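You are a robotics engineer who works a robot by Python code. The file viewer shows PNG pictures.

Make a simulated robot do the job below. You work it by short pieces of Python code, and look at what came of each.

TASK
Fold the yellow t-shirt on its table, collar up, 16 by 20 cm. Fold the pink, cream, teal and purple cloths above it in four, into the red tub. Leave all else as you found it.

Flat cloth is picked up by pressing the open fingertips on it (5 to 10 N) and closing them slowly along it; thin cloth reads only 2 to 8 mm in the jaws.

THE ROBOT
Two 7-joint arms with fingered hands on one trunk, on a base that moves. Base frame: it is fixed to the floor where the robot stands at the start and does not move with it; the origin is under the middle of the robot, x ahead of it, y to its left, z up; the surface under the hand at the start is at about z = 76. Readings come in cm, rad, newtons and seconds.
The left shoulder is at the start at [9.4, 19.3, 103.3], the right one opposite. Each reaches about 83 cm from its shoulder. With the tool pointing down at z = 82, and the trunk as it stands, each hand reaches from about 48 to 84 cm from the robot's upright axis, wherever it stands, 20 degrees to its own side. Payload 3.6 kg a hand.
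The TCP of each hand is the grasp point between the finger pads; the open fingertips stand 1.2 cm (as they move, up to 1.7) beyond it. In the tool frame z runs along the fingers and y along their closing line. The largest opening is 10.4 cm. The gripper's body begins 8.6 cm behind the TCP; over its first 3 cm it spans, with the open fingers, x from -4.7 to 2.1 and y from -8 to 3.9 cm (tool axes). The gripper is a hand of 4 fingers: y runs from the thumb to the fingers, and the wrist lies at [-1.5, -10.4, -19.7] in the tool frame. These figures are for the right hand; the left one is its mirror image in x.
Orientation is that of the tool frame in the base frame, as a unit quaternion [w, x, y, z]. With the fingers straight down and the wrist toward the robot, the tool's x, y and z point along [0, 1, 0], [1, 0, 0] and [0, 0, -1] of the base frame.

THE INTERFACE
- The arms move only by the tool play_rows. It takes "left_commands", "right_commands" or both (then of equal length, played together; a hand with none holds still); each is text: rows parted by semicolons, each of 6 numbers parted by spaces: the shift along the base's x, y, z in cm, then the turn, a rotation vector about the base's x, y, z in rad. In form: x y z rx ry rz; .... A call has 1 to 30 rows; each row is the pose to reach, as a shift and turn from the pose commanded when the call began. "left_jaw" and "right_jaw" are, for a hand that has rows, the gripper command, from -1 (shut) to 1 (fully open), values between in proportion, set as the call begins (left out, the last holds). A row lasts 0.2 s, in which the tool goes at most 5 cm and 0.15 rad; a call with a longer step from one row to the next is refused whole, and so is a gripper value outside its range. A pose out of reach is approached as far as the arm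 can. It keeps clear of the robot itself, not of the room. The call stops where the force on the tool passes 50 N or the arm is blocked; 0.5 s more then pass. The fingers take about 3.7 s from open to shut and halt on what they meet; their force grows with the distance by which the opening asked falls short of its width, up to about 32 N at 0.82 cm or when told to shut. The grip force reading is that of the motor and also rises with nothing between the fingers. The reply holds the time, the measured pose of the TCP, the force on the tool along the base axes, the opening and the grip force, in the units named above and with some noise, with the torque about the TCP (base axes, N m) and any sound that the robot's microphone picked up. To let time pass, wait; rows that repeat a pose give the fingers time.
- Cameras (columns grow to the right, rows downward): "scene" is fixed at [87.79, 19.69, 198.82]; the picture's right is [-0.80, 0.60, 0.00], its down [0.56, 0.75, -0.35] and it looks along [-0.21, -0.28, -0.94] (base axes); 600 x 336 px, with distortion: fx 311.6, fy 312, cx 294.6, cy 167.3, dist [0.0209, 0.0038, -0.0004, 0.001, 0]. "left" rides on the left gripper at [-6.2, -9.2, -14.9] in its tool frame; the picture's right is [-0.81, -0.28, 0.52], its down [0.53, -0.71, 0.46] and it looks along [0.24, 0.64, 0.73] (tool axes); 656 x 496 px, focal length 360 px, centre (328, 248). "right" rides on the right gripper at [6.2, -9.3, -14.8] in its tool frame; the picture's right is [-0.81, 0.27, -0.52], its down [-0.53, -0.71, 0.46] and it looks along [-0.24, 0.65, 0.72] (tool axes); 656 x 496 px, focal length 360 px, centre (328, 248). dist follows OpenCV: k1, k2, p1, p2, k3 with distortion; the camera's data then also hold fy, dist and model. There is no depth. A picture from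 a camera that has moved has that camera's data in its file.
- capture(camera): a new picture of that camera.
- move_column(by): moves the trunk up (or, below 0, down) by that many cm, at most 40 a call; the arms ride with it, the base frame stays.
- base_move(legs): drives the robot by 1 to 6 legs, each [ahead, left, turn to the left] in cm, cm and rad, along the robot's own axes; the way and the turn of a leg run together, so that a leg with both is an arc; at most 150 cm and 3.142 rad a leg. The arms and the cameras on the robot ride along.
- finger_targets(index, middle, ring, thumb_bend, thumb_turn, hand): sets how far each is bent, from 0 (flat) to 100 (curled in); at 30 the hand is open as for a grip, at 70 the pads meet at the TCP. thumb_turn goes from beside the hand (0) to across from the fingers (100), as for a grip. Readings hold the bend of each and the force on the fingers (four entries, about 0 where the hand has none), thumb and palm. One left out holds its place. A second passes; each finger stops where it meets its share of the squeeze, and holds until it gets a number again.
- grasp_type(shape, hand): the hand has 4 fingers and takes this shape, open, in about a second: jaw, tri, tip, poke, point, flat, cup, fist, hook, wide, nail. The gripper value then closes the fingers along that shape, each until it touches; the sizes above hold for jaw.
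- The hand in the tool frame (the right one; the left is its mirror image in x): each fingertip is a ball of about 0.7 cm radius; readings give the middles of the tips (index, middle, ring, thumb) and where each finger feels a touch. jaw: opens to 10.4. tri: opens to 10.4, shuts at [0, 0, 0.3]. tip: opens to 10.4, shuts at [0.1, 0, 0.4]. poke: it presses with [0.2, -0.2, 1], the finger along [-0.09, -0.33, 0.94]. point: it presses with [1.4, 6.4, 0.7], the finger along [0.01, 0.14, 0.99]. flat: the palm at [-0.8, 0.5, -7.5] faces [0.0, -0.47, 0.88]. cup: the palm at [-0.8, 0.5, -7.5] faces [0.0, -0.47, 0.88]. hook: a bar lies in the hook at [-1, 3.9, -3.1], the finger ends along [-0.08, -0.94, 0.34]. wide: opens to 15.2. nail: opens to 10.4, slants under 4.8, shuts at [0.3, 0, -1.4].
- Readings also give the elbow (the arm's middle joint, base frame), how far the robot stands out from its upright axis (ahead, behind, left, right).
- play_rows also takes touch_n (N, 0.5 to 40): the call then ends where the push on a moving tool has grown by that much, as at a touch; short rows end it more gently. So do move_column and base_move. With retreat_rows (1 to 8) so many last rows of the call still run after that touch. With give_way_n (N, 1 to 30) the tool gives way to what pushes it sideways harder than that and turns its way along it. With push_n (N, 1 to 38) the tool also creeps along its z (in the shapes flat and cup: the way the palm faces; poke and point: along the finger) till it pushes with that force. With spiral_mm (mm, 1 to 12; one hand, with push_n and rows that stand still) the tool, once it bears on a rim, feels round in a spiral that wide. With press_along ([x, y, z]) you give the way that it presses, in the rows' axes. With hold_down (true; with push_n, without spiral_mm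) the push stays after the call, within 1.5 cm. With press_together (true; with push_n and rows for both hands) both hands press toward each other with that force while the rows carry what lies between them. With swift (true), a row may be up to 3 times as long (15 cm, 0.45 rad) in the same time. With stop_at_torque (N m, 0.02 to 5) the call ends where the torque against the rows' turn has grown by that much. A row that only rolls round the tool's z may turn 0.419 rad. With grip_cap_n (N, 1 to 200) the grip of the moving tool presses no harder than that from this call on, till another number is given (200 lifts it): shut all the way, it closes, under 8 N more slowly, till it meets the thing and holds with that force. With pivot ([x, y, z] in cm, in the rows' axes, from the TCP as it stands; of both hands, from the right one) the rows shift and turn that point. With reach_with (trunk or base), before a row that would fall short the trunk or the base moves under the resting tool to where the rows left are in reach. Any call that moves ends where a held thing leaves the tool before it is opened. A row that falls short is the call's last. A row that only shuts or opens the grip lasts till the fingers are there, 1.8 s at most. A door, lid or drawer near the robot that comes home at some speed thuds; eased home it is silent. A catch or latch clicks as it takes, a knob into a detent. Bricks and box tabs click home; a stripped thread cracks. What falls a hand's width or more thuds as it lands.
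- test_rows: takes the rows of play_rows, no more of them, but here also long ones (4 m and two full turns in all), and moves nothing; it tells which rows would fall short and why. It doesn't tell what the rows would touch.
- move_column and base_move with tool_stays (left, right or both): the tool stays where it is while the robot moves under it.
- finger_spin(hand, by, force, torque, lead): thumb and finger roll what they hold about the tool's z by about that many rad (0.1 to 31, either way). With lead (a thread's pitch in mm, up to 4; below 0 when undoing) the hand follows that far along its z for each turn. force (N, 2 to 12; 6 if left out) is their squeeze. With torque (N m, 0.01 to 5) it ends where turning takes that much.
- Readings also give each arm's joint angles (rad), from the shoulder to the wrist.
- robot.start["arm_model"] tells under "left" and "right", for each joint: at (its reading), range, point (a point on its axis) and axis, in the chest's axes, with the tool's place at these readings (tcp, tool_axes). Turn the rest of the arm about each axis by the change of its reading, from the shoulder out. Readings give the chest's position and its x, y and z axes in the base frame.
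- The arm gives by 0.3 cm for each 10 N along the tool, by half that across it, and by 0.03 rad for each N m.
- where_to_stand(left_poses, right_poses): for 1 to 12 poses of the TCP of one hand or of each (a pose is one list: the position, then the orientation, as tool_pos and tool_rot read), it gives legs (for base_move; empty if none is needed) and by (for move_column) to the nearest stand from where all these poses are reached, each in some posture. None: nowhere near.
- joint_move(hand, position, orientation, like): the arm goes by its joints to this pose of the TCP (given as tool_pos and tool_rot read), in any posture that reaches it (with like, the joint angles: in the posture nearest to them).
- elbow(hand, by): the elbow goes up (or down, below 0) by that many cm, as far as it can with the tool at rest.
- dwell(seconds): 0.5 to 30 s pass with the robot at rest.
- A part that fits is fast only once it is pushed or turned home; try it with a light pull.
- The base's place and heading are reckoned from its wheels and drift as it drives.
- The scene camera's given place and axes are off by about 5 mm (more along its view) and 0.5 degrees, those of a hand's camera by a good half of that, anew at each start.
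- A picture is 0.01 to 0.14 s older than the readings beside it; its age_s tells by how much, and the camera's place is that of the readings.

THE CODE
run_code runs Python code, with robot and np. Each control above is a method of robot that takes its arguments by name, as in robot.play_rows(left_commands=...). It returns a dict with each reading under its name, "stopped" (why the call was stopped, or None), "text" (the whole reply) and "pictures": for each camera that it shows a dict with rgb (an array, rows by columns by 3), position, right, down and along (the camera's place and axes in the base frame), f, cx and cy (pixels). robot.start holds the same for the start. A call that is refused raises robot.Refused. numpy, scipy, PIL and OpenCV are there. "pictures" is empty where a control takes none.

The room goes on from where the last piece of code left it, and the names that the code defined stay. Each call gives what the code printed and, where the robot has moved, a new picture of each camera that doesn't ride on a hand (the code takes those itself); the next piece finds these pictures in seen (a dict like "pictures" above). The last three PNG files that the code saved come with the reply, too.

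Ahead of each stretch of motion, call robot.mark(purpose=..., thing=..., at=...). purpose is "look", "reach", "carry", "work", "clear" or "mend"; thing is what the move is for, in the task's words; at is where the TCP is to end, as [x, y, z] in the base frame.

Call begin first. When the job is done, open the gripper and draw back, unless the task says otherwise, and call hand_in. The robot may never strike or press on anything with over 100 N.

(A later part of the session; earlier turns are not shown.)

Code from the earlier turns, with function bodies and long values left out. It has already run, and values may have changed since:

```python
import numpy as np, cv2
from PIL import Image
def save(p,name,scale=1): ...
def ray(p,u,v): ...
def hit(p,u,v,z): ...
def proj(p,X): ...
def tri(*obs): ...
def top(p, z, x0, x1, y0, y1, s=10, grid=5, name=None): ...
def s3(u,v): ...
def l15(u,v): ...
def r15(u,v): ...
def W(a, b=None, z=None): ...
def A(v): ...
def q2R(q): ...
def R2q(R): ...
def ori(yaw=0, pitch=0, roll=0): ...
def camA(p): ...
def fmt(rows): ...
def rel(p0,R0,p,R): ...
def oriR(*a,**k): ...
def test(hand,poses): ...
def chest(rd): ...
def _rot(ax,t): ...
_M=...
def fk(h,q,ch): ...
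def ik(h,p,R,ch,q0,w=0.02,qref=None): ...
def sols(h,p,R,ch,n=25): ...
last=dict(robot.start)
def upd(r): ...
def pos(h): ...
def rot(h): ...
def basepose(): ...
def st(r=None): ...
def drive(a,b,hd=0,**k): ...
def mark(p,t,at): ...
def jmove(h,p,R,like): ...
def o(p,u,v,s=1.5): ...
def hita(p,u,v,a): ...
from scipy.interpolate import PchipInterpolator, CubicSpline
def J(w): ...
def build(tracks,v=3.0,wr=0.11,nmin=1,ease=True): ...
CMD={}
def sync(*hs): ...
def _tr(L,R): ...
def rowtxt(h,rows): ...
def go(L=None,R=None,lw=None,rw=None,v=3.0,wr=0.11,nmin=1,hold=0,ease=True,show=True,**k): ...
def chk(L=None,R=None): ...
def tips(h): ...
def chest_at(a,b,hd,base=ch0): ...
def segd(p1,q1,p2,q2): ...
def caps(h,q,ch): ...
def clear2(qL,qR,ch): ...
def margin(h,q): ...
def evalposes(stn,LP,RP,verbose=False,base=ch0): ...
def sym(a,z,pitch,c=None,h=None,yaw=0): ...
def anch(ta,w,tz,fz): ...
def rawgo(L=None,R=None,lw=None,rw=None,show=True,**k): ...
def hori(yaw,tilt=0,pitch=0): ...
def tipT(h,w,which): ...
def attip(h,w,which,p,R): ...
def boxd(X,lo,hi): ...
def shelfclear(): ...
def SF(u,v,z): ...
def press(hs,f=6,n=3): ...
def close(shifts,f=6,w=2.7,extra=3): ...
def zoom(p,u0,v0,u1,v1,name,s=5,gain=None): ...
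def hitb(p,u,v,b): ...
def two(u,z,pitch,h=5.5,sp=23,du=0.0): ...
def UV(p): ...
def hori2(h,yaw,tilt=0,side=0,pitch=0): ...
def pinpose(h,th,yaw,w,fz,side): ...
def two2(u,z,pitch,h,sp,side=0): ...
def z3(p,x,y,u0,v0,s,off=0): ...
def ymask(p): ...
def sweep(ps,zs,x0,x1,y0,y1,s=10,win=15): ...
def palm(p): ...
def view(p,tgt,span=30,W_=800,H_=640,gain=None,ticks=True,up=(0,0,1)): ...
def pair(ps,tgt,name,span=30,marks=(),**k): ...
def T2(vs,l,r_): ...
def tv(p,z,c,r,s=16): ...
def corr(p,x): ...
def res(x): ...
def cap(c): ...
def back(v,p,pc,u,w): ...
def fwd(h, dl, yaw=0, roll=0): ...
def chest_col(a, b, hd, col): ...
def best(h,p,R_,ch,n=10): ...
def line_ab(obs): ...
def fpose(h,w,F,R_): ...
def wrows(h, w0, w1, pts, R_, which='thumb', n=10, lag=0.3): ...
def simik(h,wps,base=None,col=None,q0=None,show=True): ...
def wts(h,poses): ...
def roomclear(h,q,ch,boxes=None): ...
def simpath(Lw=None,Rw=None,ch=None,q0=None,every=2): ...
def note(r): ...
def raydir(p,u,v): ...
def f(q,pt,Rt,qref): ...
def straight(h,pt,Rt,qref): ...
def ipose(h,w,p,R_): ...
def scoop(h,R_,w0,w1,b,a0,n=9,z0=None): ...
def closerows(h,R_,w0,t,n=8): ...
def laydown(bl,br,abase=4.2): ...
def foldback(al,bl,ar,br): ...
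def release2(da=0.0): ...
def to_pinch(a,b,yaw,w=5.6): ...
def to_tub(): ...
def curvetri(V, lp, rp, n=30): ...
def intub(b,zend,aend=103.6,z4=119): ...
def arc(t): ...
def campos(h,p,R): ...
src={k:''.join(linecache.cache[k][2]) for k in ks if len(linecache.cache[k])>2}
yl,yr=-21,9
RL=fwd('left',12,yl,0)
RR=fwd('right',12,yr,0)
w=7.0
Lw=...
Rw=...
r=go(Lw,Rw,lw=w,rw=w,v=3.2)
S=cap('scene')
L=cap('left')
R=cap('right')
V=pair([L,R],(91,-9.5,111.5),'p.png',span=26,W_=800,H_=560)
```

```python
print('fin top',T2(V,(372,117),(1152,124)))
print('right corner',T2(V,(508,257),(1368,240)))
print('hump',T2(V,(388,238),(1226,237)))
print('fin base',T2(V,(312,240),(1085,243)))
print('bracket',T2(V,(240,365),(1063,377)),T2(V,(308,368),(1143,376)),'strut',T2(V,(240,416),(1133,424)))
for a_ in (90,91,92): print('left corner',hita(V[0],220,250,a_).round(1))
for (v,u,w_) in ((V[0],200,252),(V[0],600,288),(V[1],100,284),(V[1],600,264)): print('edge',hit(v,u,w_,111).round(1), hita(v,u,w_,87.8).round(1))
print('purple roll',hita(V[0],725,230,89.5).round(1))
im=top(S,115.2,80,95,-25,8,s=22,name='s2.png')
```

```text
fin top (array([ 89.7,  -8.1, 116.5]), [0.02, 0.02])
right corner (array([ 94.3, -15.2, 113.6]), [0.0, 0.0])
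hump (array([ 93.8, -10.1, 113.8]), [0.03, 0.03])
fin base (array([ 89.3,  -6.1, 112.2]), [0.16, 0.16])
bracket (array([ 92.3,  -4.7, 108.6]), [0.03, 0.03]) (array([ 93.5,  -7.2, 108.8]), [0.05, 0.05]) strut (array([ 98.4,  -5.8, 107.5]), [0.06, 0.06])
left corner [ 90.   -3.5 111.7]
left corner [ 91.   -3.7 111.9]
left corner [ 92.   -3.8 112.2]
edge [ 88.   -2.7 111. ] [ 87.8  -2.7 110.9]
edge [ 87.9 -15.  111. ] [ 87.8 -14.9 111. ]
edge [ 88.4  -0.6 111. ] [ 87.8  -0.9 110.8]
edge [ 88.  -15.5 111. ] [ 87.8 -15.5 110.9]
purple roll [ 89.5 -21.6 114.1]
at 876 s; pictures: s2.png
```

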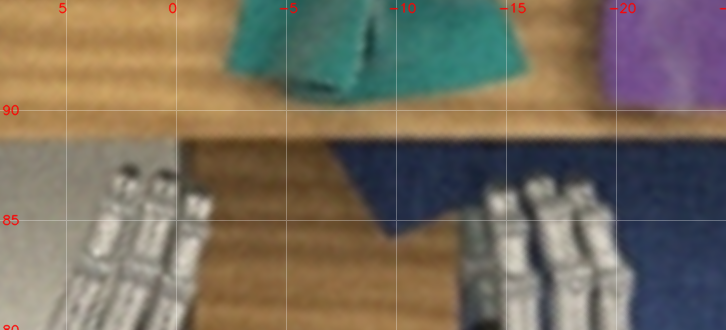

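```python
Lw=[ipose('left',w,p,RL) for p in [(90.5,-3.2,114.7),(93.4,-4.3,113.7),(93.6,-4.7,112.55)]]
Rw=[ipose('right',w,p,RR) for p in [(90.5,-14.9,114.7),(92.9,-14.6,114.0),(93.0,-14.6,112.6)]]
mark('reach','teal cloth',Lw[-1][0])
r=go(Lw,Rw,v=2.0,show=False); note(r)
r=go([ipose('left',w,(93.6,-4.7,111.3),RL)],[ipose('right',w,(93,-14.6,111.35),RR)],v=0.2,touch_n=2.0,ease=False,show=False); st(r)
print(tips('left').round(2)); print(tips('right').round(2))
S=cap('scene'); top(S,111.8,80,116,-28,12,s=22,name='s.png')
L=cap('left'); R=cap('right'); V=pair([L,R],(91,-9.5,111.5),'p.png',span=22,W_=800,H_=560)
```

```text
NOTE: ["left joints allow a turn about the tool's z of: [3.665, -2.094]", "right joints allow a turn about the tool's z of: [3.84, -1.92]"]
t: 880.2
left_tool_pos: [92.39, 7.41, 107.84]
left_tool_rot: [0.495, 0.614, 0.479, 0.385]
left_wrist_force: [-0.1, 0.1, 2.6]
left_torque: [0.05, 0.14, -0.02]
left_width: 6.88
left_grip_force: 0.1
left_shape: jaw
left_bend: [43.0, 43.0, 43.0, 44.0, 99.0]
left_finger forces: [0.0, 0.0, 0.0, 0.1, 0.0, 0.0]
left_fingertips: [[-0.64, 4.34, 0.42], [1.11, 4.14, 0.37], [2.78, 4.29, -0.01], [-0.06, -4.26, 0.33]]
left_joint angles: [1.552, 0.077, -1.337, 1.302, -1.089, -0.857, 1.93]
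left_elbow: [55.0, 37.6, 102.4]
right_tool_pos: [92.98, -4.28, 107.93]
right_tool_rot: [0.38, 0.467, 0.62, 0.504]
right_wr
STOPPED: stopped in row 7 (right hand): the force on the tool changed by as much as was asked; the commanded pose now lies on the row's line, as far along as the tool got
t 880.2 base [24.25 12.05  0.  ] trunk [-40.3, 13.3]
  left [ 92.61  -3.7  107.84] F [-0.1  0.1  2.6] w 6.88 g 0.1 ff [0.0, 0.0, 0.0, 0.1, 0.0, 0.0] q [ 1.55  0.08 -1.34  1.3  -1.09 -0.86  1.93] el [ 59.  31. 102.]
  right [ 91.8  -15.38 107.93] F [0.9 1.  3.1] w 7.22 g 0.0 ff [0.0, 0.0, 0.0, 0.0, 0.0, 0.0] q [ 1.83  1.1  -1.76  1.7  -1.19 -0.94  2.58] el [ 48. -34. 113.]
[[ 93.63  -4.77 111.99]
 [ 94.17  -3.11 111.8 ]
 [ 94.46  -1.43 112.03]
 [ 92.04  -3.55 103.61]]
[[ 92.96 -14.58 112.03]
 [ 93.15 -16.26 112.08]
 [ 93.12 -17.94 112.11]
 [ 91.24 -15.54 103.65]]
at 880 s; pictures: scene, s.png, p.png
```

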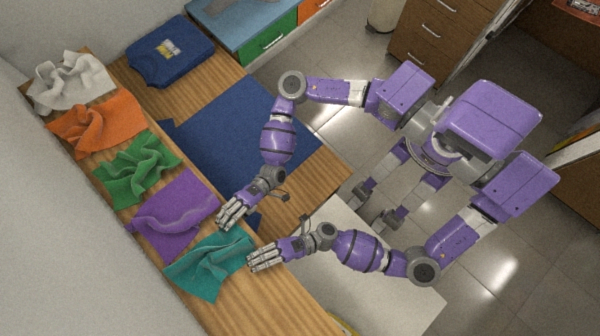

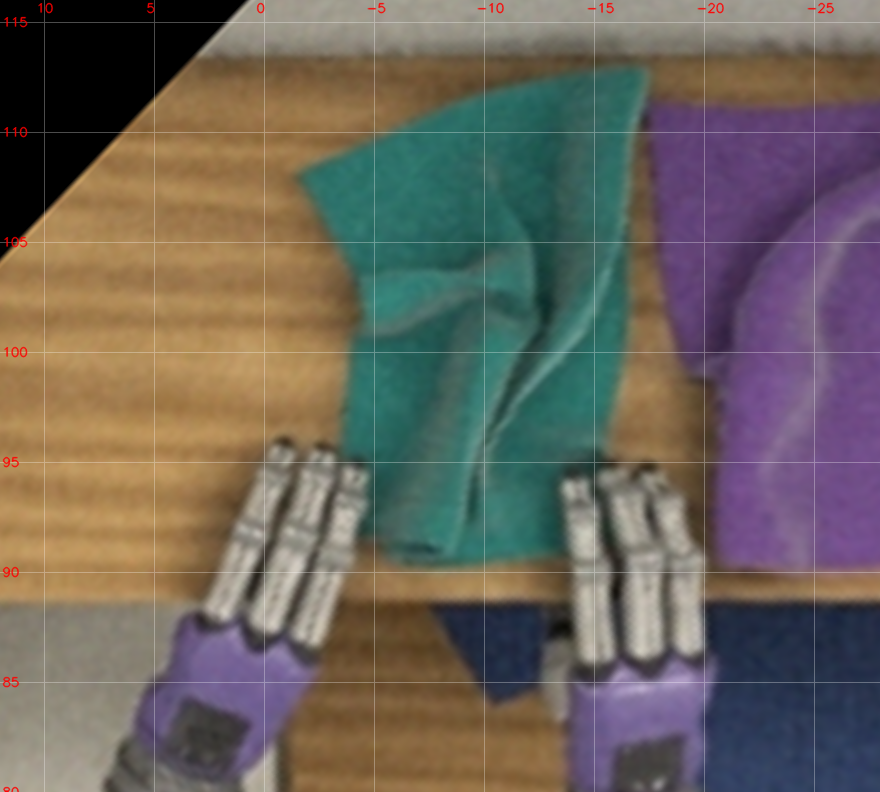

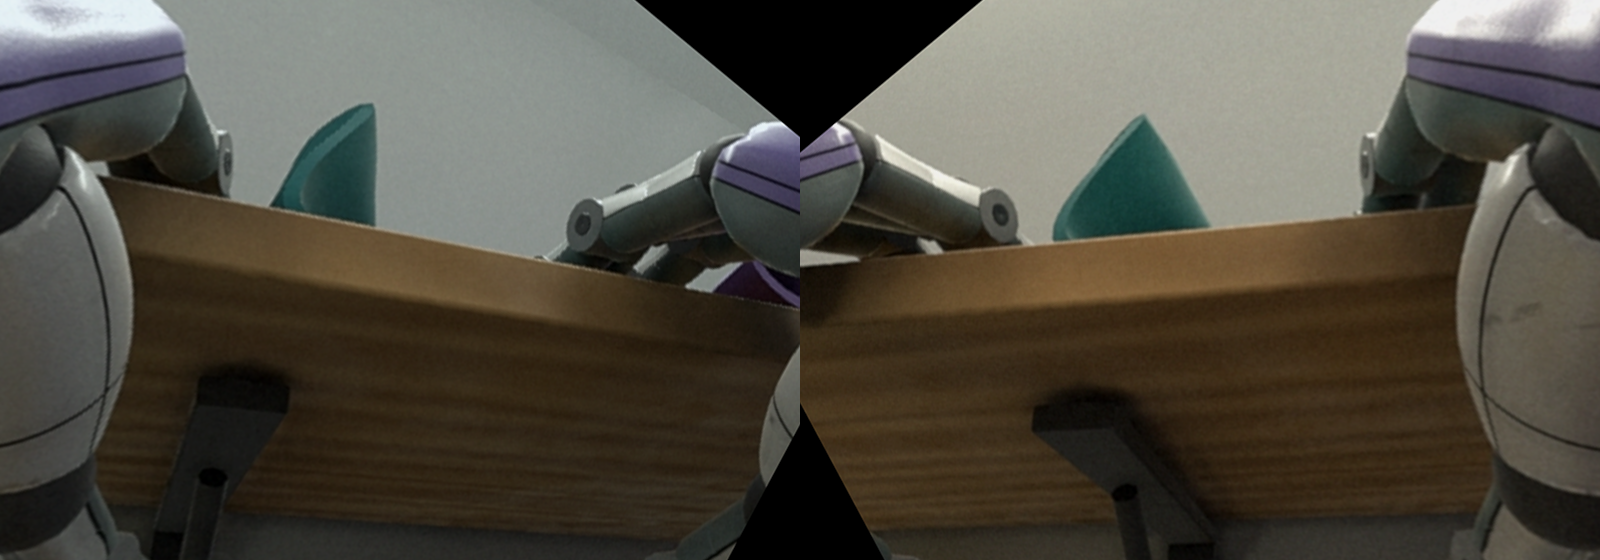

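```python
sync()
pl0=pos('left').copy(); pr0=pos('right')+[0,0,-0.04]
mark('work','teal cloth',pl0+[0,9.7,0])
RL2=fwd('left',12,-16,0)
i0=tips('left')[0]
def shiftrot(h,R_,d):
    # keep the index tip on its line while turning
    t=A(rot(h).apply(np.array(last[h+'_fingertips'][0]))); t2=A(R_.apply(np.array(last[h+'_fingertips'][0])))
    return (pos(h)+t+np.array(d,float)-t2,R_)
Lw=[shiftrot('left',fwd('left',12,-20,-1),(0,2,-0.05)),shiftrot('left',fwd('left',12,-18,-2),(0,5.5,-0.05)),shiftrot('left',fwd('left',12,-15,-2),(0,9.7,-0.05))]
r=go(Lw,[(pr0,RR)]*3,v=1.2); note(r)
print(tips('left').round(2))
S=cap('scene'); top(S,111.8,80,116,-28,12,s=22,name='s.png')
L=cap('left'); R=cap('right'); V=pair([L,R],(91,-5,111.5),'p.png',span=30,W_=800,H_=500)
```

```text
t 882.9 base [24.25 12.05  0.  ] trunk [-40.3, 13.3]
  left [ 92.58   5.99 107.9 ] F [-0.5 -0.6  3.8] w 6.84 g 0.1 ff [0.0, 0.0, 0.0, 0.0, 0.0, 0.0] q [ 1.5   0.32 -1.3   1.53 -1.07 -0.89  1.85] el [ 58.  38. 102.]
  right [ 91.84 -15.37 107.94] F [0.8 1.3 4.4] w 7.03 g 0.0 ff [0.1, 0.0, 0.0, 0.1, 0.1, 0.1] q [ 1.83  1.1  -1.76  1.69 -1.19 -0.94  2.58] el [ 48. -34. 113.]
NOTE: ["left joints allow a turn about the tool's z of: [5.585, -2.618]", "right joints allow a turn about the tool's z of: [3.84, -1.92]"]
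[[ 93.53   4.86 111.84]
 [ 93.99   6.6  111.92]
 [ 94.11   8.29 112.2 ]
 [ 92.1    6.22 103.66]]
at 883 s; pictures: scene, s.png, p.png
```

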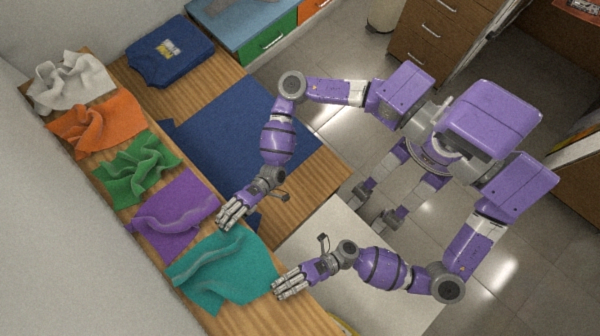

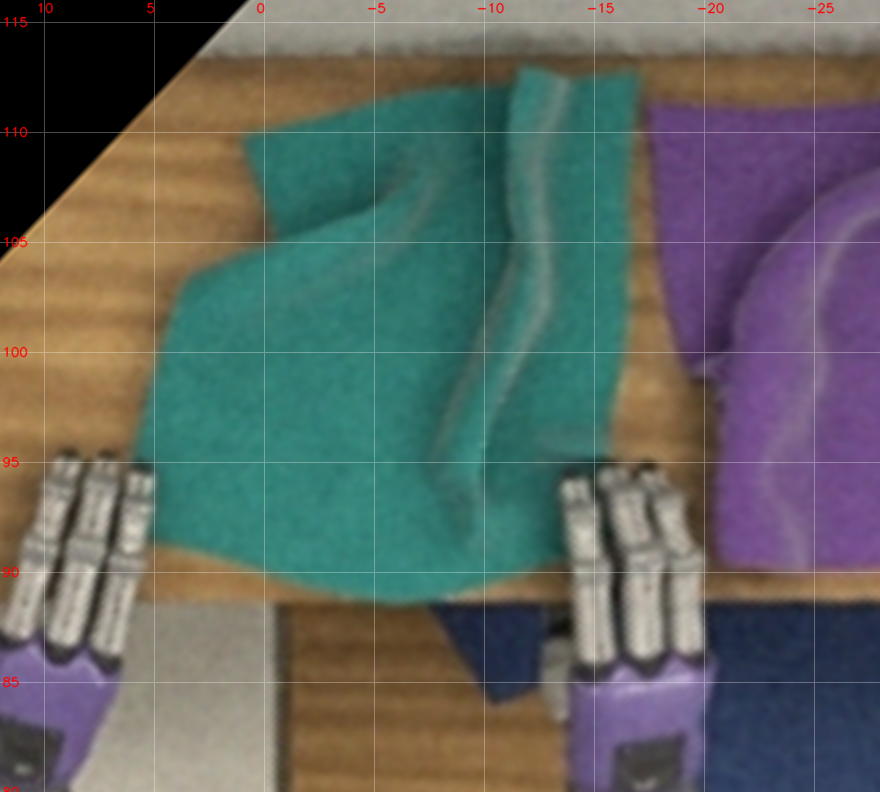

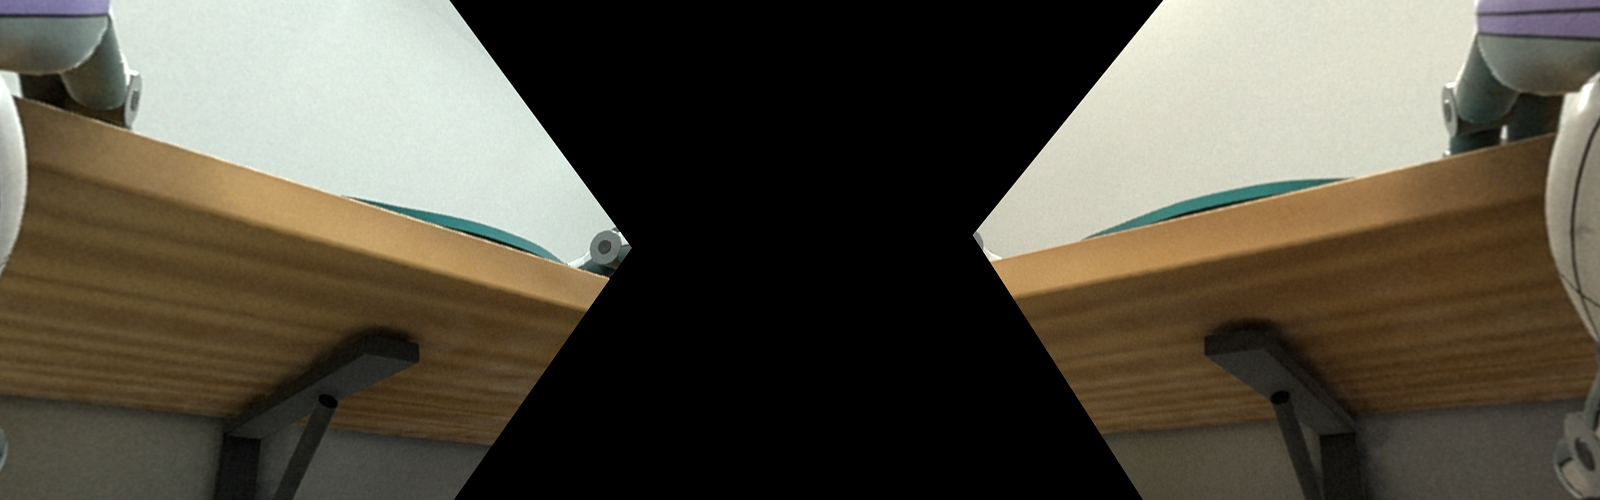

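```python
RL=CMD['left'][1]
dl_=87.3-tips('left')[0][0]; dr_=87.2-tips('right')[0][0]; print(dl_,dr_)
tl=CMD['left'][0]+[dl_,2.6,0.03]; tr_=CMD['right'][0]+[dr_,2.0,0.05]
mark('work','teal cloth',tl)
r=go([(tl,RL)],[(tr_,RR)],v=1.0); note(r)
S=cap('scene'); top(S,111.5,78,116,-28,14,s=22,name='s.png')
L=cap('left'); R=cap('right'); 
a=view(L,tips('left')[0]+[0,-1,-1.5],span=14,W_=800,H_=560); b=view(R,tips('right')[0]+[0,0,-1.5],span=14,W_=800,H_=560); Image.fromarray(np.hstack([a['rgb'],b['rgb']])).save('p.png'); V=[a,b]
print(tips('left').round(2));print(tips('right').round(2))
```

```text
-6.2336919561495705 -5.709974820539514
t 886.0 base [24.25 12.05  0.  ] trunk [-40.3, 13.3]
  left [ 86.47   8.61 107.82] F [-0.9  0.2  1.6] w 6.9 g 0.1 ff [0.1, 0.0, 0.0, 0.0, 0.0, 0.1] q [ 1.42  0.47 -1.3   1.84 -1.03 -0.99  1.72] el [ 55.  43. 100.]
  right [ 86.12 -13.39 107.93] F [-0.7  0.9  3.2] w 7.11 g 0.1 ff [0.0, 0.1, 0.0, 0.1, 0.0, 0.1] q [ 1.78  1.2  -1.74  1.95 -1.15 -1.02  2.42] el [ 45. -36. 113.]
NOTE: ["left joints allow a turn about the tool's z of: [2.269, -2.793]", "right joints allow a turn about the tool's z of: [2.967, -1.745]"]
[[ 87.43   7.48 111.76]
 [ 87.88   9.22 111.84]
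 [ 88.    10.92 112.12]
 [ 85.99   8.84 103.58]]
[[ 87.2  -12.58 111.94]
 [ 87.56 -14.3  111.92]
 [ 87.44 -15.94 112.11]
 [ 85.56 -13.55 103.65]]
at 886 s; pictures: scene, s.png, p.png
```

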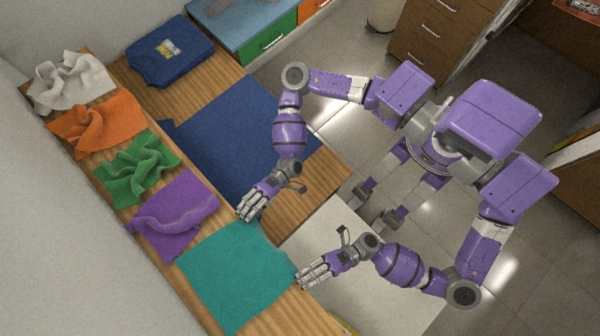

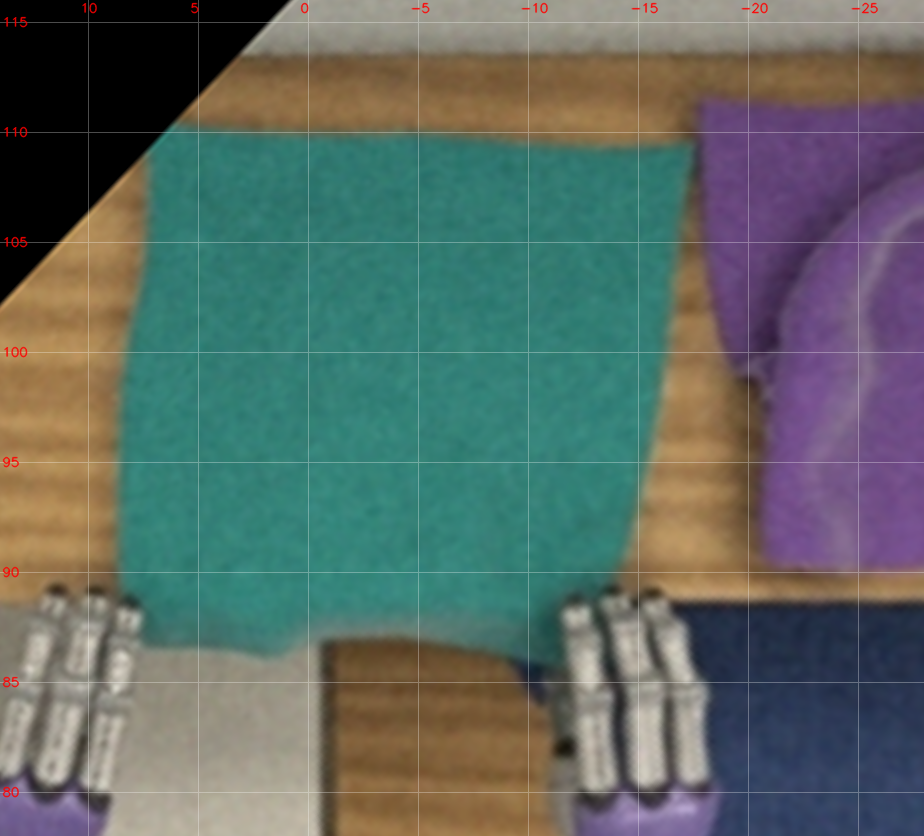

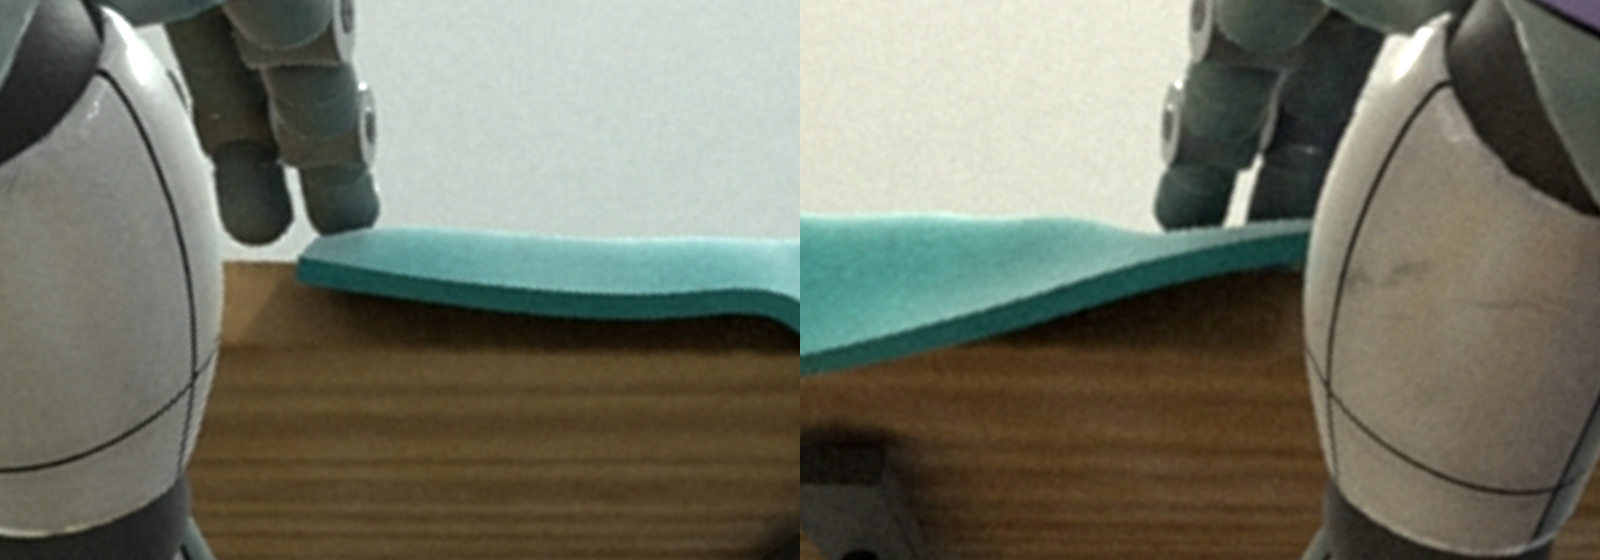

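```python
for a_ in (85,85.5,86): print('L corner',hita(V[0],298,257,a_).round(2),'R edge',hita(V[1],1300-800,236,a_).round(2),hita(V[1],1100-800,270,a_).round(2))
print('shelf edge',hit(V[0],250,262,111).round(2))
V2=pair([L,R],(86,-2,110.5),'p.png',span=30,W_=800,H_=400)
top(S,111.3,80,95,-20,14,s=40,name='s.png');
```

```text
L corner [ 85.     8.17 109.47] R edge [ 85.   -13.88 110.31] [ 85.   -10.73 109.52]
L corner [ 85.5    8.19 109.71] R edge [ 85.5  -14.   110.56] [ 85.5  -10.75 109.75]
L corner [ 86.     8.21 109.96] R edge [ 86.   -14.11 110.82] [ 86.   -10.77 109.97]
shelf edge [ 88.38   9.19 111.  ]
at 886 s; pictures: p.png, s.png
```

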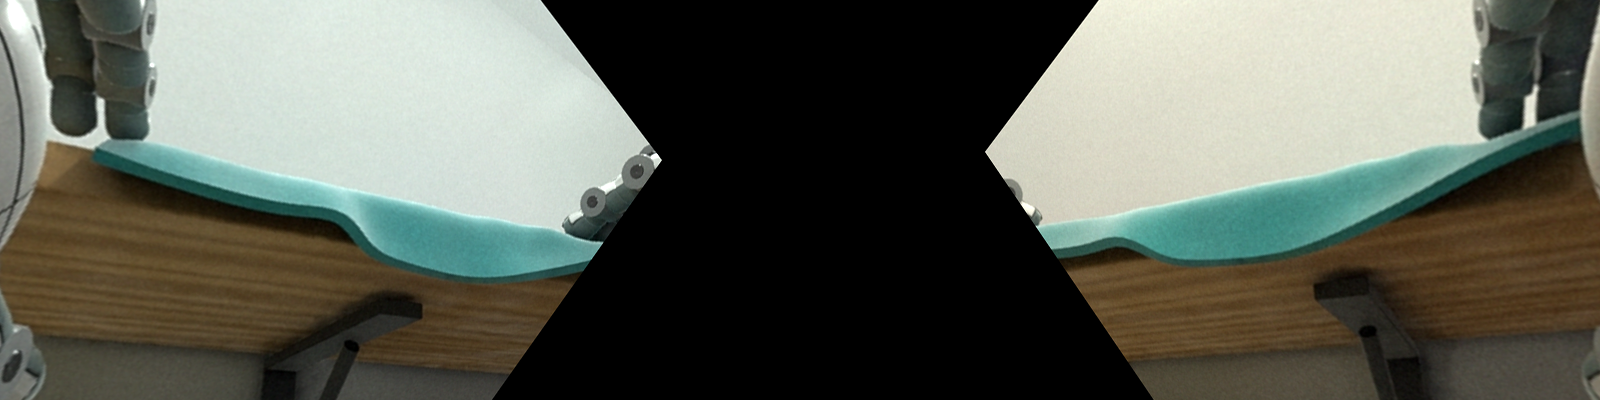

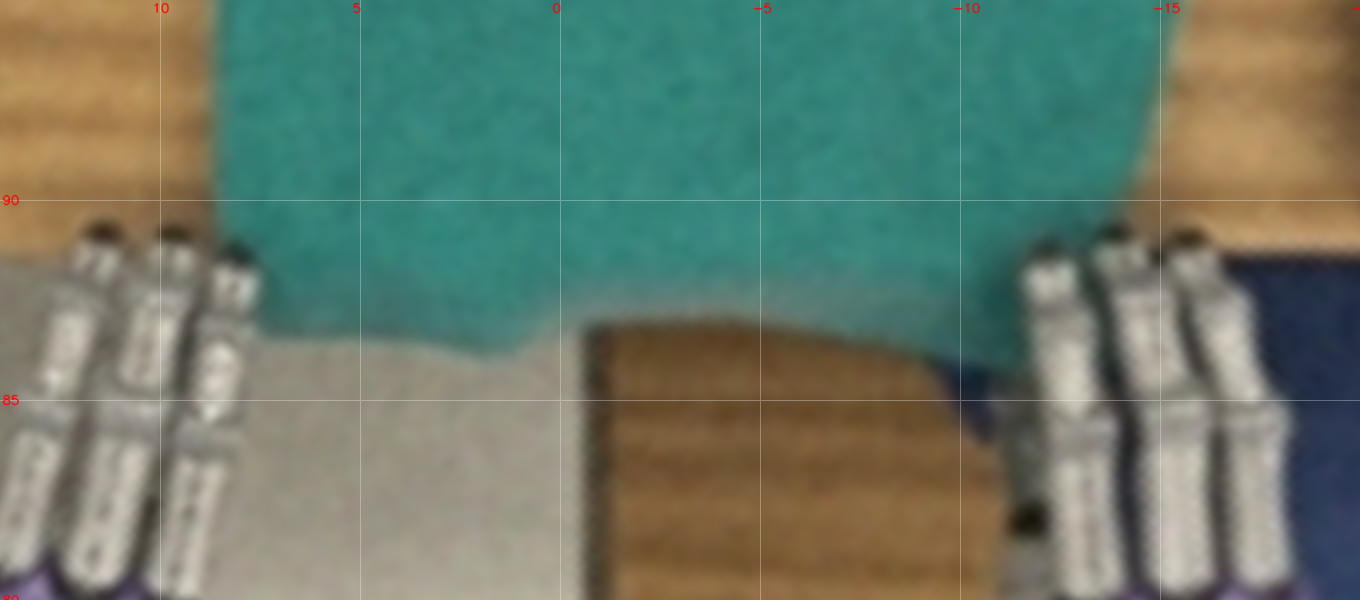

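```python
def scoop2(h,R_,w0,w1,b,a0,n=11,back=1.15):
    t=tips(h)[3]
    pts=[t,(a0-0.6,b,107.0),(a0-0.55,b,107.9),(a0-0.95,b,108.7),(a0-back,b,109.6),(a0-back-0.05,b,110.2)]
    P=PchipInterpolator([0,0.3,0.45,0.62,0.82,1],np.array(pts,float)); out=[]
    for i in range(n):
        wi=max(w1,w0-0.56*max(0,i+0.7)); out.append(attip(h,wi,'thumb',P((i+1)/n),R_))
    return out
RL=fwd('left',12,-12,0); RR=fwd('right',12,10,0)
Lr=scoop2('left',RL,7,2.8,6.3,87.9); Rr=scoop2('right',RR,7,2.8,-12.3,87.9,back=1.4)
for h,rows in (('left',Lr),('right',Rr)):
    print([np.round(p+A(R_.apply(tipT(h,max(2.8,7-0.56*(i+0.7)),'idx'))),1).tolist() for i,(p,R_) in enumerate(rows)])
r=chk(Lr,Rr)
if 'every row' in r['text']:
    mark('reach','teal cloth',Lr[-1][0])
    r=rawgo(Lr,Rr,lw=2.8,rw=2.8); note(r)
    S=cap('scene'); top(S,111.3,80,100,-20,14,s=28,name='s.png')
    L=cap('left'); R=cap('right')
    a=view(L,tips('left')[3],span=11,W_=800,H_=560); b=view(R,tips('right')[3],span=11,W_=800,H_=560); Image.fromarray(np.hstack([a['rgb'],b['rgb']])).save('p.png'); V=[a,b]
    print(tips('left').round(2));print(tips('right').round(2))
```

```text
[[88.2, 6.7, 112.7], [88.5, 5.8, 113.3], [88.6, 5.4, 113.6], [88.6, 5.4, 113.7], [88.5, 5.4, 113.6], [88.2, 5.5, 113.5], [87.8, 5.5, 113.4], [87.6, 5.5, 113.4], [87.6, 5.5, 113.8], [87.5, 5.5, 114.1], [87.5, 5.5, 114.4]]
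[[88.0, -12.1, 112.8], [88.4, -11.7, 113.3], [88.7, -11.5, 113.6], [88.6, -11.5, 113.7], [88.5, -11.5, 113.6], [88.2, -11.5, 113.5], [87.8, -11.5, 113.4], [87.5, -11.5, 113.4], [87.3, -11.5, 113.8], [87.3, -11.5, 114.1], [87.3, -11.5, 114.4]]
every row is in reach
t 889.4 base [24.25 12.05  0.  ] trunk [-40.3, 13.3]
  left [ 86.93   6.25 112.37] F [-0.4  0.3  1.2] w 2.81 g 0.0 ff [0.0, 0.0, 0.0, 0.0, 0.1, 0.1] q [ 1.49  0.35 -1.26  1.84 -0.88 -1.09  1.55] el [ 57.  39. 102.]
  right [ 86.67 -12.31 112.34] F [0.6 1.4 1.3] w 2.79 g 0.0 ff [0.0, 0.1, 0.0, 0.0, 0.0, 0.0] q [ 1.88  1.22 -1.72  2.   -1.02 -0.94  2.34] el [ 45. -36. 114.]
NOTE: ["left joints allow a turn about the tool's z of: [2.269, -2.618]", "right joints allow a turn about the tool's z of: [2.793, -1.571]"]
[[ 87.57   5.51 114.36]
 [ 88.06   7.14 114.27]
 [ 87.91   8.87 114.57]
 [ 86.81   6.32 110.14]]
[[ 87.3  -11.56 114.32]
 [ 87.68 -13.35 114.28]
 [ 87.57 -15.   114.47]
 [ 86.53 -12.35 110.1 ]]
at 889 s; pictures: scene, s.png, p.png
```

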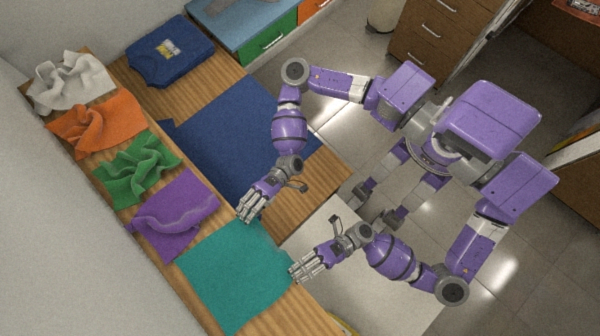

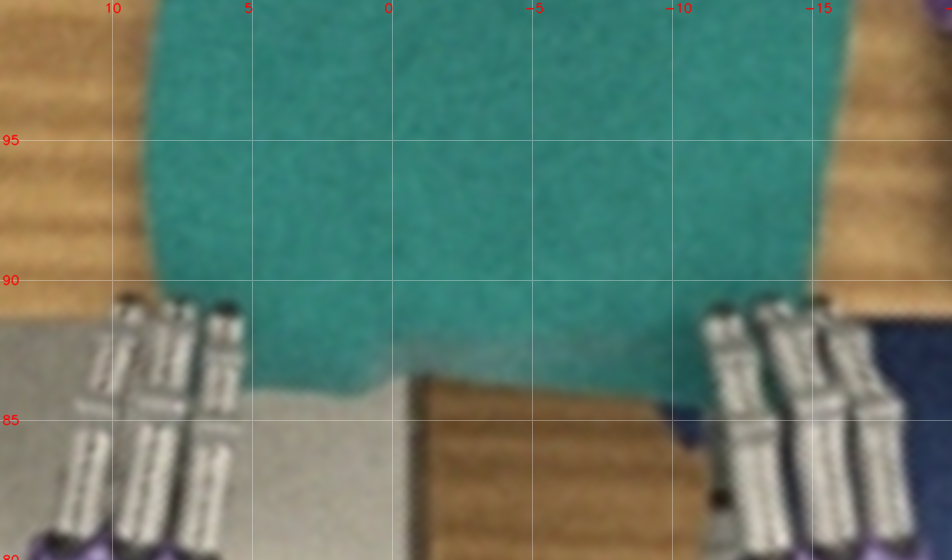

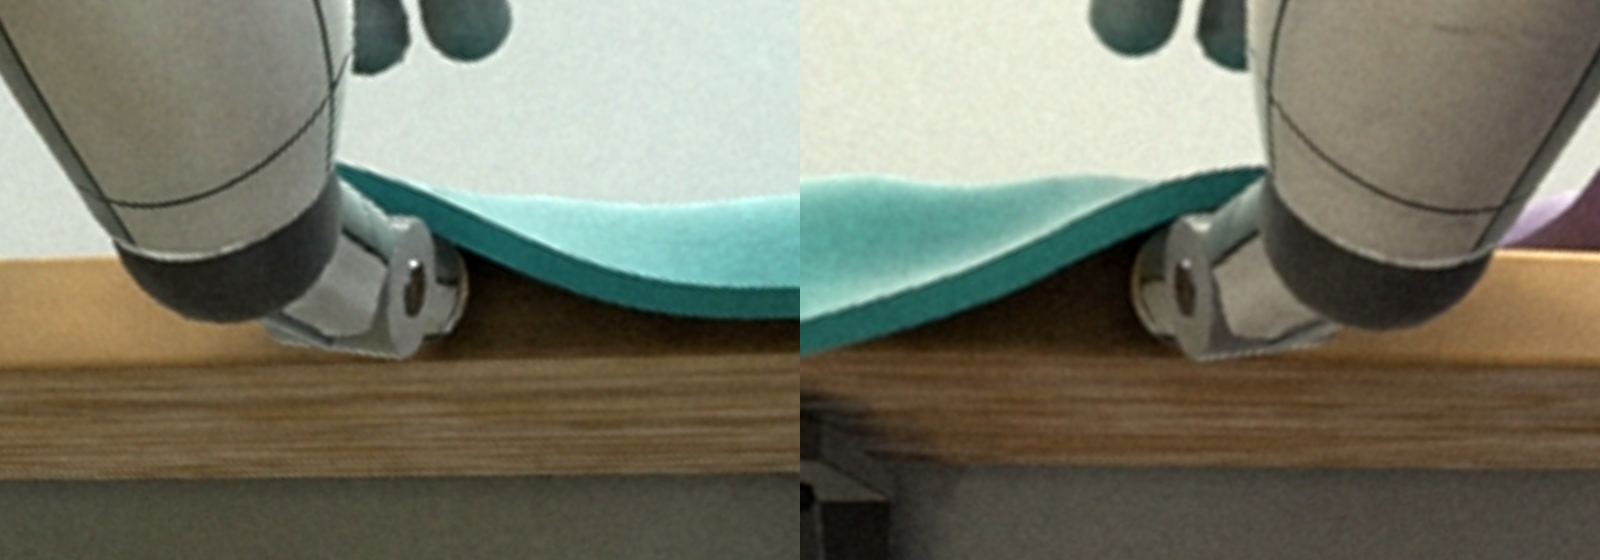

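```python
tl=tips('left')[3]; tr_=tips('right')[3]
r=rawgo(closerows('left',RL,2.8,tl+[-0.1,0,0.25]),closerows('right',RR,2.8,tr_+[0,0,0.25]),lw=0,rw=0,grip_cap_n=8); note(r)
print(last['left_fingertips'],last['right_fingertips'])
ok=last['left_fingertips'][3][1]<-0.6 and last['right_fingertips'][3][1]<-0.6
Lw=[((85,8.5,114.5),fwd('left',19,-12,2)),((82.5,15,117),fwd('left',26,-13,4)),((80,22.3,118),fwd('left',32,-14,6))]
Rw=[((85,-11,114.5),fwd('right',19,12,2)),((82.5,-5,117),fwd('right',26,13,4)),((80,2.0,118),fwd('right',32,14,6))]
r=chk(Lw,Rw)
if ok and 'every row' in r['text']:
    mark('carry','teal cloth',(47,28,105))
    r=go(Lw,Rw,v=2.4); note(r)
    S=cap('scene'); top(S,114,70,114,-24,30,s=16,name='s.png')
    L=cap('left'); R=cap('right'); Image.fromarray(np.hstack([L['rgb'],R['rgb']])).save('lr.png')
```

```text
t 892.6 base [24.25 12.05  0.  ] trunk [-40.3, 13.3]
  left [ 86.58   6.31 111.54] F [-0.3  0.1  4.8] w 0.0 g 7.7 ff [0.1, 0.0, 0.1, 0.0, 0.0, 0.1] q [ 1.48  0.36 -1.28  1.83 -0.92 -1.09  1.58] el [ 57.  40. 101.]
  right [ 86.38 -12.35 111.6 ] F [-2.   1.8  6.5] w 0.0 g 7.8 ff [0.0, 0.0, 0.1, 0.1, 0.0, 0.0] q [ 1.86  1.22 -1.73  2.   -1.05 -0.95  2.35] el [ 45. -36. 114.]
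NOTE: ["left joints allow a turn about the tool's z of: [2.269, -2.618]", "right joints allow a turn about the tool's z of: [2.793, -1.396]"]
[[-0.56, 0.54, 0.52], [1.13, 0.33, 0.51], [2.84, 0.0, -0.05], [0.06, -0.99, 0.34]] [[0.72, 0.42, 0.38], [-1.2, 0.34, 0.47], [-2.84, 0.0, 0.06], [-0.03, -1.0, 0.39]]
every row is in reach
t 895.4 base [24.25 12.05  0.  ] trunk [-40.3, 13.3]
  left [ 80.09  22.22 117.96] F [-0.6 -2.2  0.8] w 0.0 g 8.2 ff [0.0, 0.0, 0.0, 0.0, 0.1, 0.0] q [ 1.59  0.9  -0.96  2.4   0.02 -1.21  1.3 ] el [ 51.  54. 109.]
  right [ 80.08   2.06 117.92] F [-0.1  3.1  0.4] w 0.0 g 8.3 ff [0.1, 0.0, 0.0, 0.1, 0.0, 0.0] q [ 2.24  0.98 -1.67  2.4   0.01 -1.23  1.73] el [ 51. -32. 120.]
NOTE: ["left joints allow a turn about the tool's z of: [1.047, -1.571]", "right joints allow a turn about the tool's z of: [1.396, -1.222]"]
at 895 s; pictures: scene, s.png, lr.png
```

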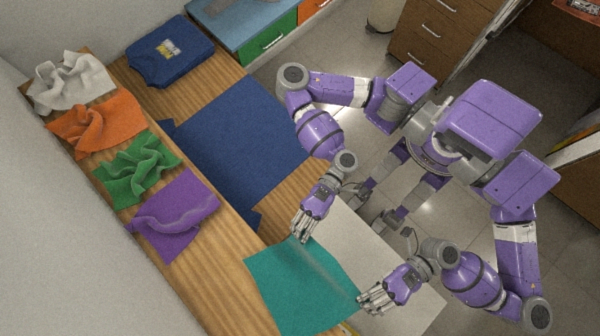

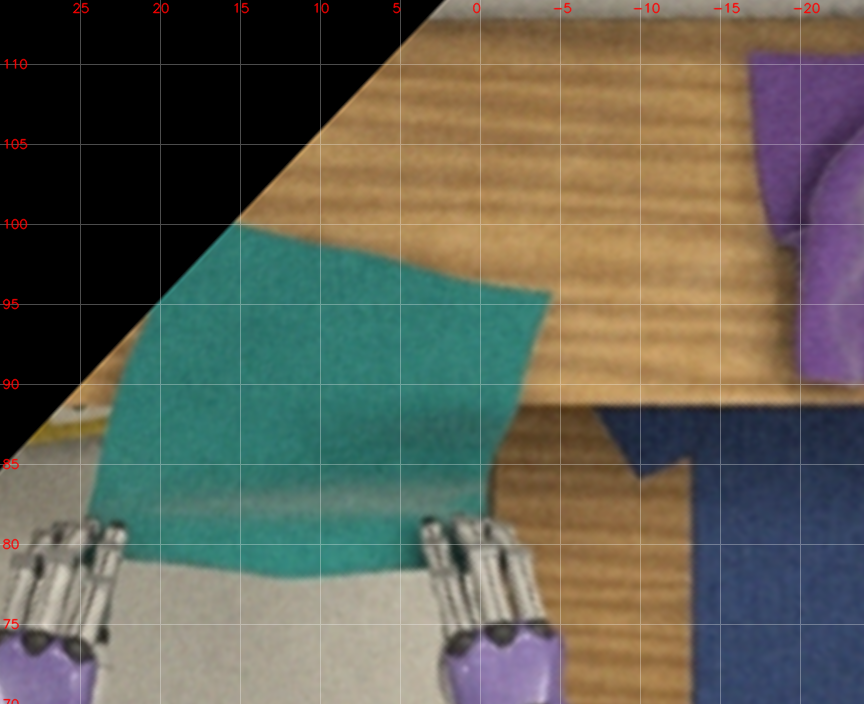

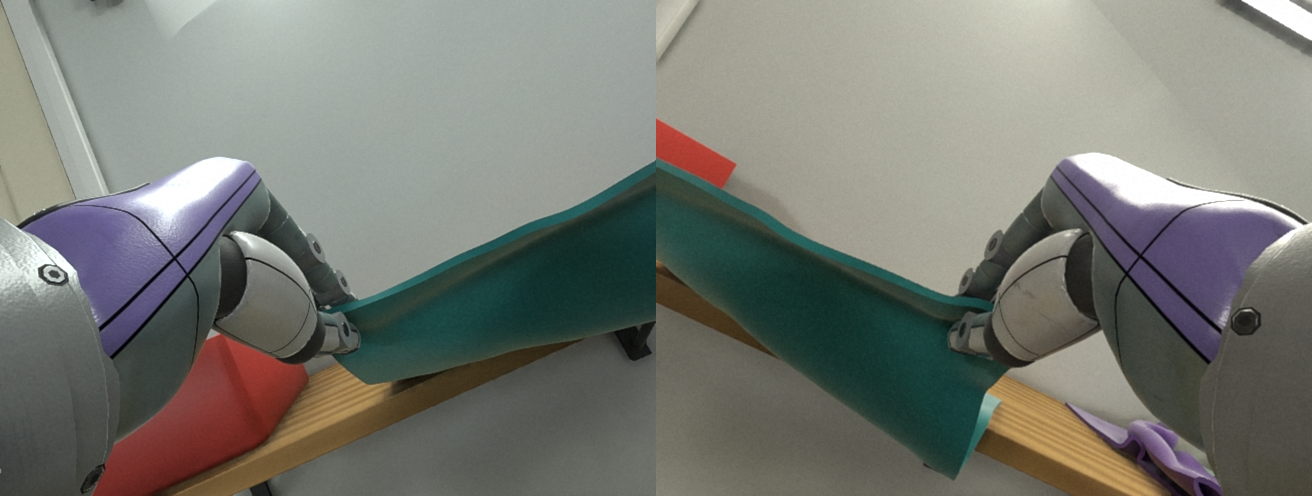

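```python
r=drive(-9.5,17.5,0); note(r); sync(); st(r)
print(last['left_fingertips'],last['right_fingertips'])
S=cap('scene'); top(S,105,35,70,-5,45,s=16,name='s.png')
L=cap('left'); R=cap('right'); Image.fromarray(np.hstack([L['rgb'],R['rgb']])).save('lr.png')
```

```text
t 897.9 base [-8.94 17.43 -0.  ] trunk [-40.4, 13.2]
  left [ 46.74  27.37 117.98] F [-0.6 -2.1  0.5] w 0.0 g 8.0 ff [0.0, 0.0, 0.0, 0.1, 0.1, 0.0] q [ 1.6   0.9  -0.96  2.4   0.02 -1.22  1.3 ] el [ 18.  59. 109.]
  right [ 46.7    7.19 117.91] F [-0.2  3.5  1. ] w 0.0 g 8.0 ff [0.0, 0.1, 0.1, 0.0, 0.0, 0.0] q [ 2.24  0.98 -1.68  2.4   0.   -1.23  1.73] el [ 18. -26. 120.]
[[-0.56, 0.54, 0.52], [1.13, 0.33, 0.51], [2.84, 0.0, -0.05], [0.06, -0.99, 0.34]] [[0.72, 0.42, 0.38], [-1.06, 0.19, 0.5], [-2.83, -0.09, 0.03], [-0.03, -1.0, 0.39]]
at 899 s; pictures: scene, s.png, lr.png
```

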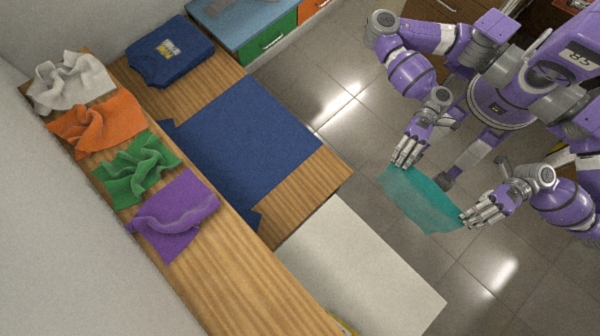

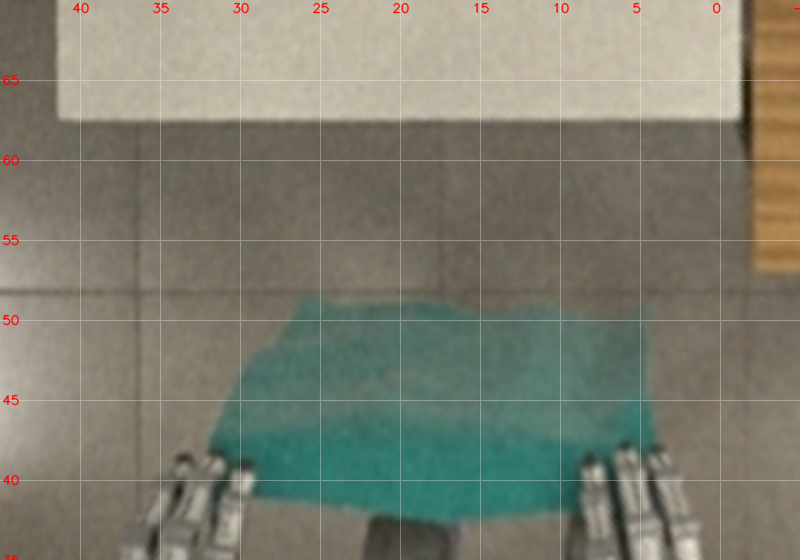

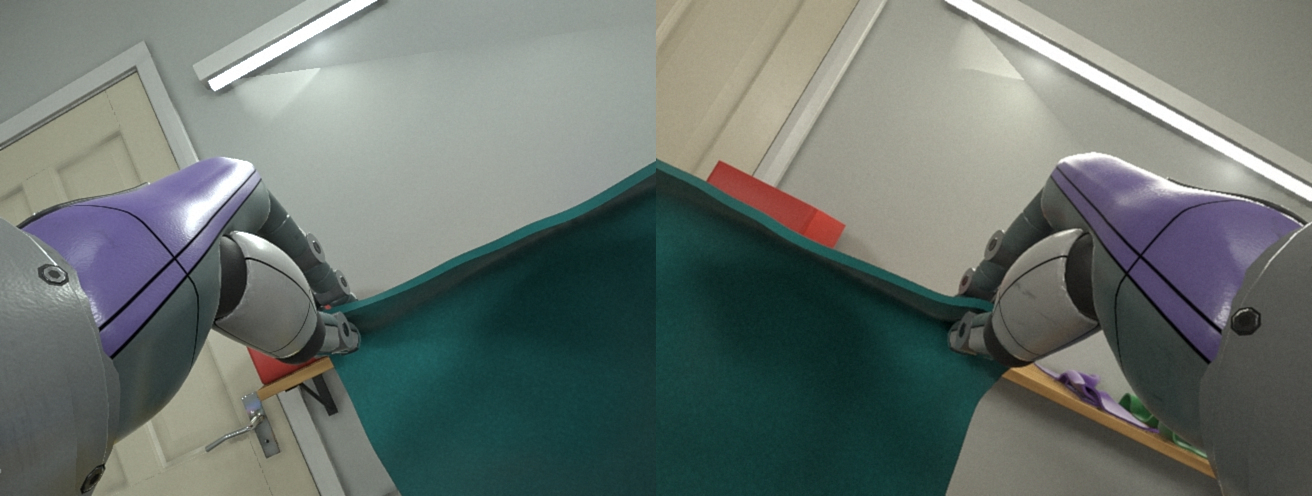

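```python
for i in (281,282,283): print('#####',i); print(src.get('code%d'%i,'')[:700])
mark('work','teal cloth',(75,27.4,86.8))
laydown(27.4,7.6,abase=4.0)
S=cap('scene'); top(S,76.4,48,85,-5,40,s=22,name='s.png')
print(tips('left').round(1),tips('right').round(1))
L=cap('left'); R=cap('right'); Image.fromarray(np.hstack([L['rgb'],R['rgb']])).save('lr.png')
```

```text
##### 281
mark('work','cream cloth',(58,27.9,112))
r=go([((57,15,106.3),fwd('left',24,-17,66))],None,v=2); note(r); print(last['left_fingertips'])
pl=cap('left'); save(pl,'l.png',1.2); zoom(pl,290,270,410,380,'z.png',s=7)

##### 282
Lw=[((58,19.5,107),fwd('left',29,-20,50)),((59,24.5,109),fwd('left',33,-20,29)),((58,28.6,112.5),fwd('left',38,-14,6))]
Rw=[((62.5,9,124),fwd('right',35,-6,2)),((60,7.2,119),fwd('right',38,5,4)),((58,7.0,112),fwd('right',38,17,6))]
r=chk(Lw,Rw)
if 'every row' in r['text']:
    r=go(Lw,Rw,v=3); note(r); print(last['left_fingertips'],last['right_fingertips'])
pl=cap('left'); save(pl,'l.png',1.2); pr=cap('right'); save(pr,'r.png',1.2); ps=cap('scene'); zoom(ps,310,150,490,300,'z.png',s=5)

##### 283
bl,br=29.0,6.6
mark('work','cream cloth',(75,bl,86.8))
r=laydown(bl,br,abase=3.6); print(last['left_fingertips'],last['right_fingertips'])
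pl=cap('left'); save(pl,'l.png',1.2); pr=cap('right'); save(pr,'r.png',1.2); ps=cap('scene'); top(ps,76.4,50,90,-5,40,s=18,name='t.png');

every row is in reach
t 903.6 base [-8.98 17.43 -0.  ] trunk [-40.4, 13.2]
  left [62.05 27.37 86.8 ] F [ 0.  -0.6  0. ] w 0.0 g 8.3 ff [0.0, 0.1, 0.1, 0.0, 0.1, 0.0] q [ 1.33  0.56 -1.16  1.42 -0.41 -0.58  1.56] el [20. 51. 99.]
  right [61.99  7.59 86.77] F [-0.2  1.7  0.3] w 0.0 g 8.0 ff [0.0, 0.1, 0.0, 0.0, 0.1, 0.0] q [ 1.76  0.57 -1.87  1.42 -0.43 -0.77  2.13] el [ 24. -17. 108.]
NOTE: ["left joints allow a turn about the tool's z of: [5.585, -2.967]", "right joints allow a turn about the tool's z of: [2.793, -0.698]"]
t 905.5 base [ 4.03 17.28  0.  ] trunk [-40.4, 13.3]
  left [74.7  27.47 86.82] F [-0.1 -0.3  0.4] w 0.0 g 8.1 ff [0.0, 0.0, 0.1, 0.1, 0.0, 0.0] q [ 1.33  0.56 -1.16  1.42 -0.41 -0.58  1.56] el [32. 51. 99.]
  right [74.68  7.69 86.79] F [-0.2  1.5  0.5] w 0.0 g 8.0 ff [0.1, 0.1, 0.0, 0.0, 0.0, 0.0] q [ 1.76  0.57 -1.87  1.42 -0.43 -0.77  2.13] el [ 37. -17. 108.]
[[75.2 26.8 86.8]
 [75.5 28.5 86.6]
 [75.1 30.3 86.7]
 [74.2 27.5 85.9]] [[75.1  8.5 86.7]
 [75.2  6.7 86.4]
 [75.1  4.9 86.5]
 [74.2  7.6 85.8]]
at 906 s; pictures: scene, s.png, lr.png
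```

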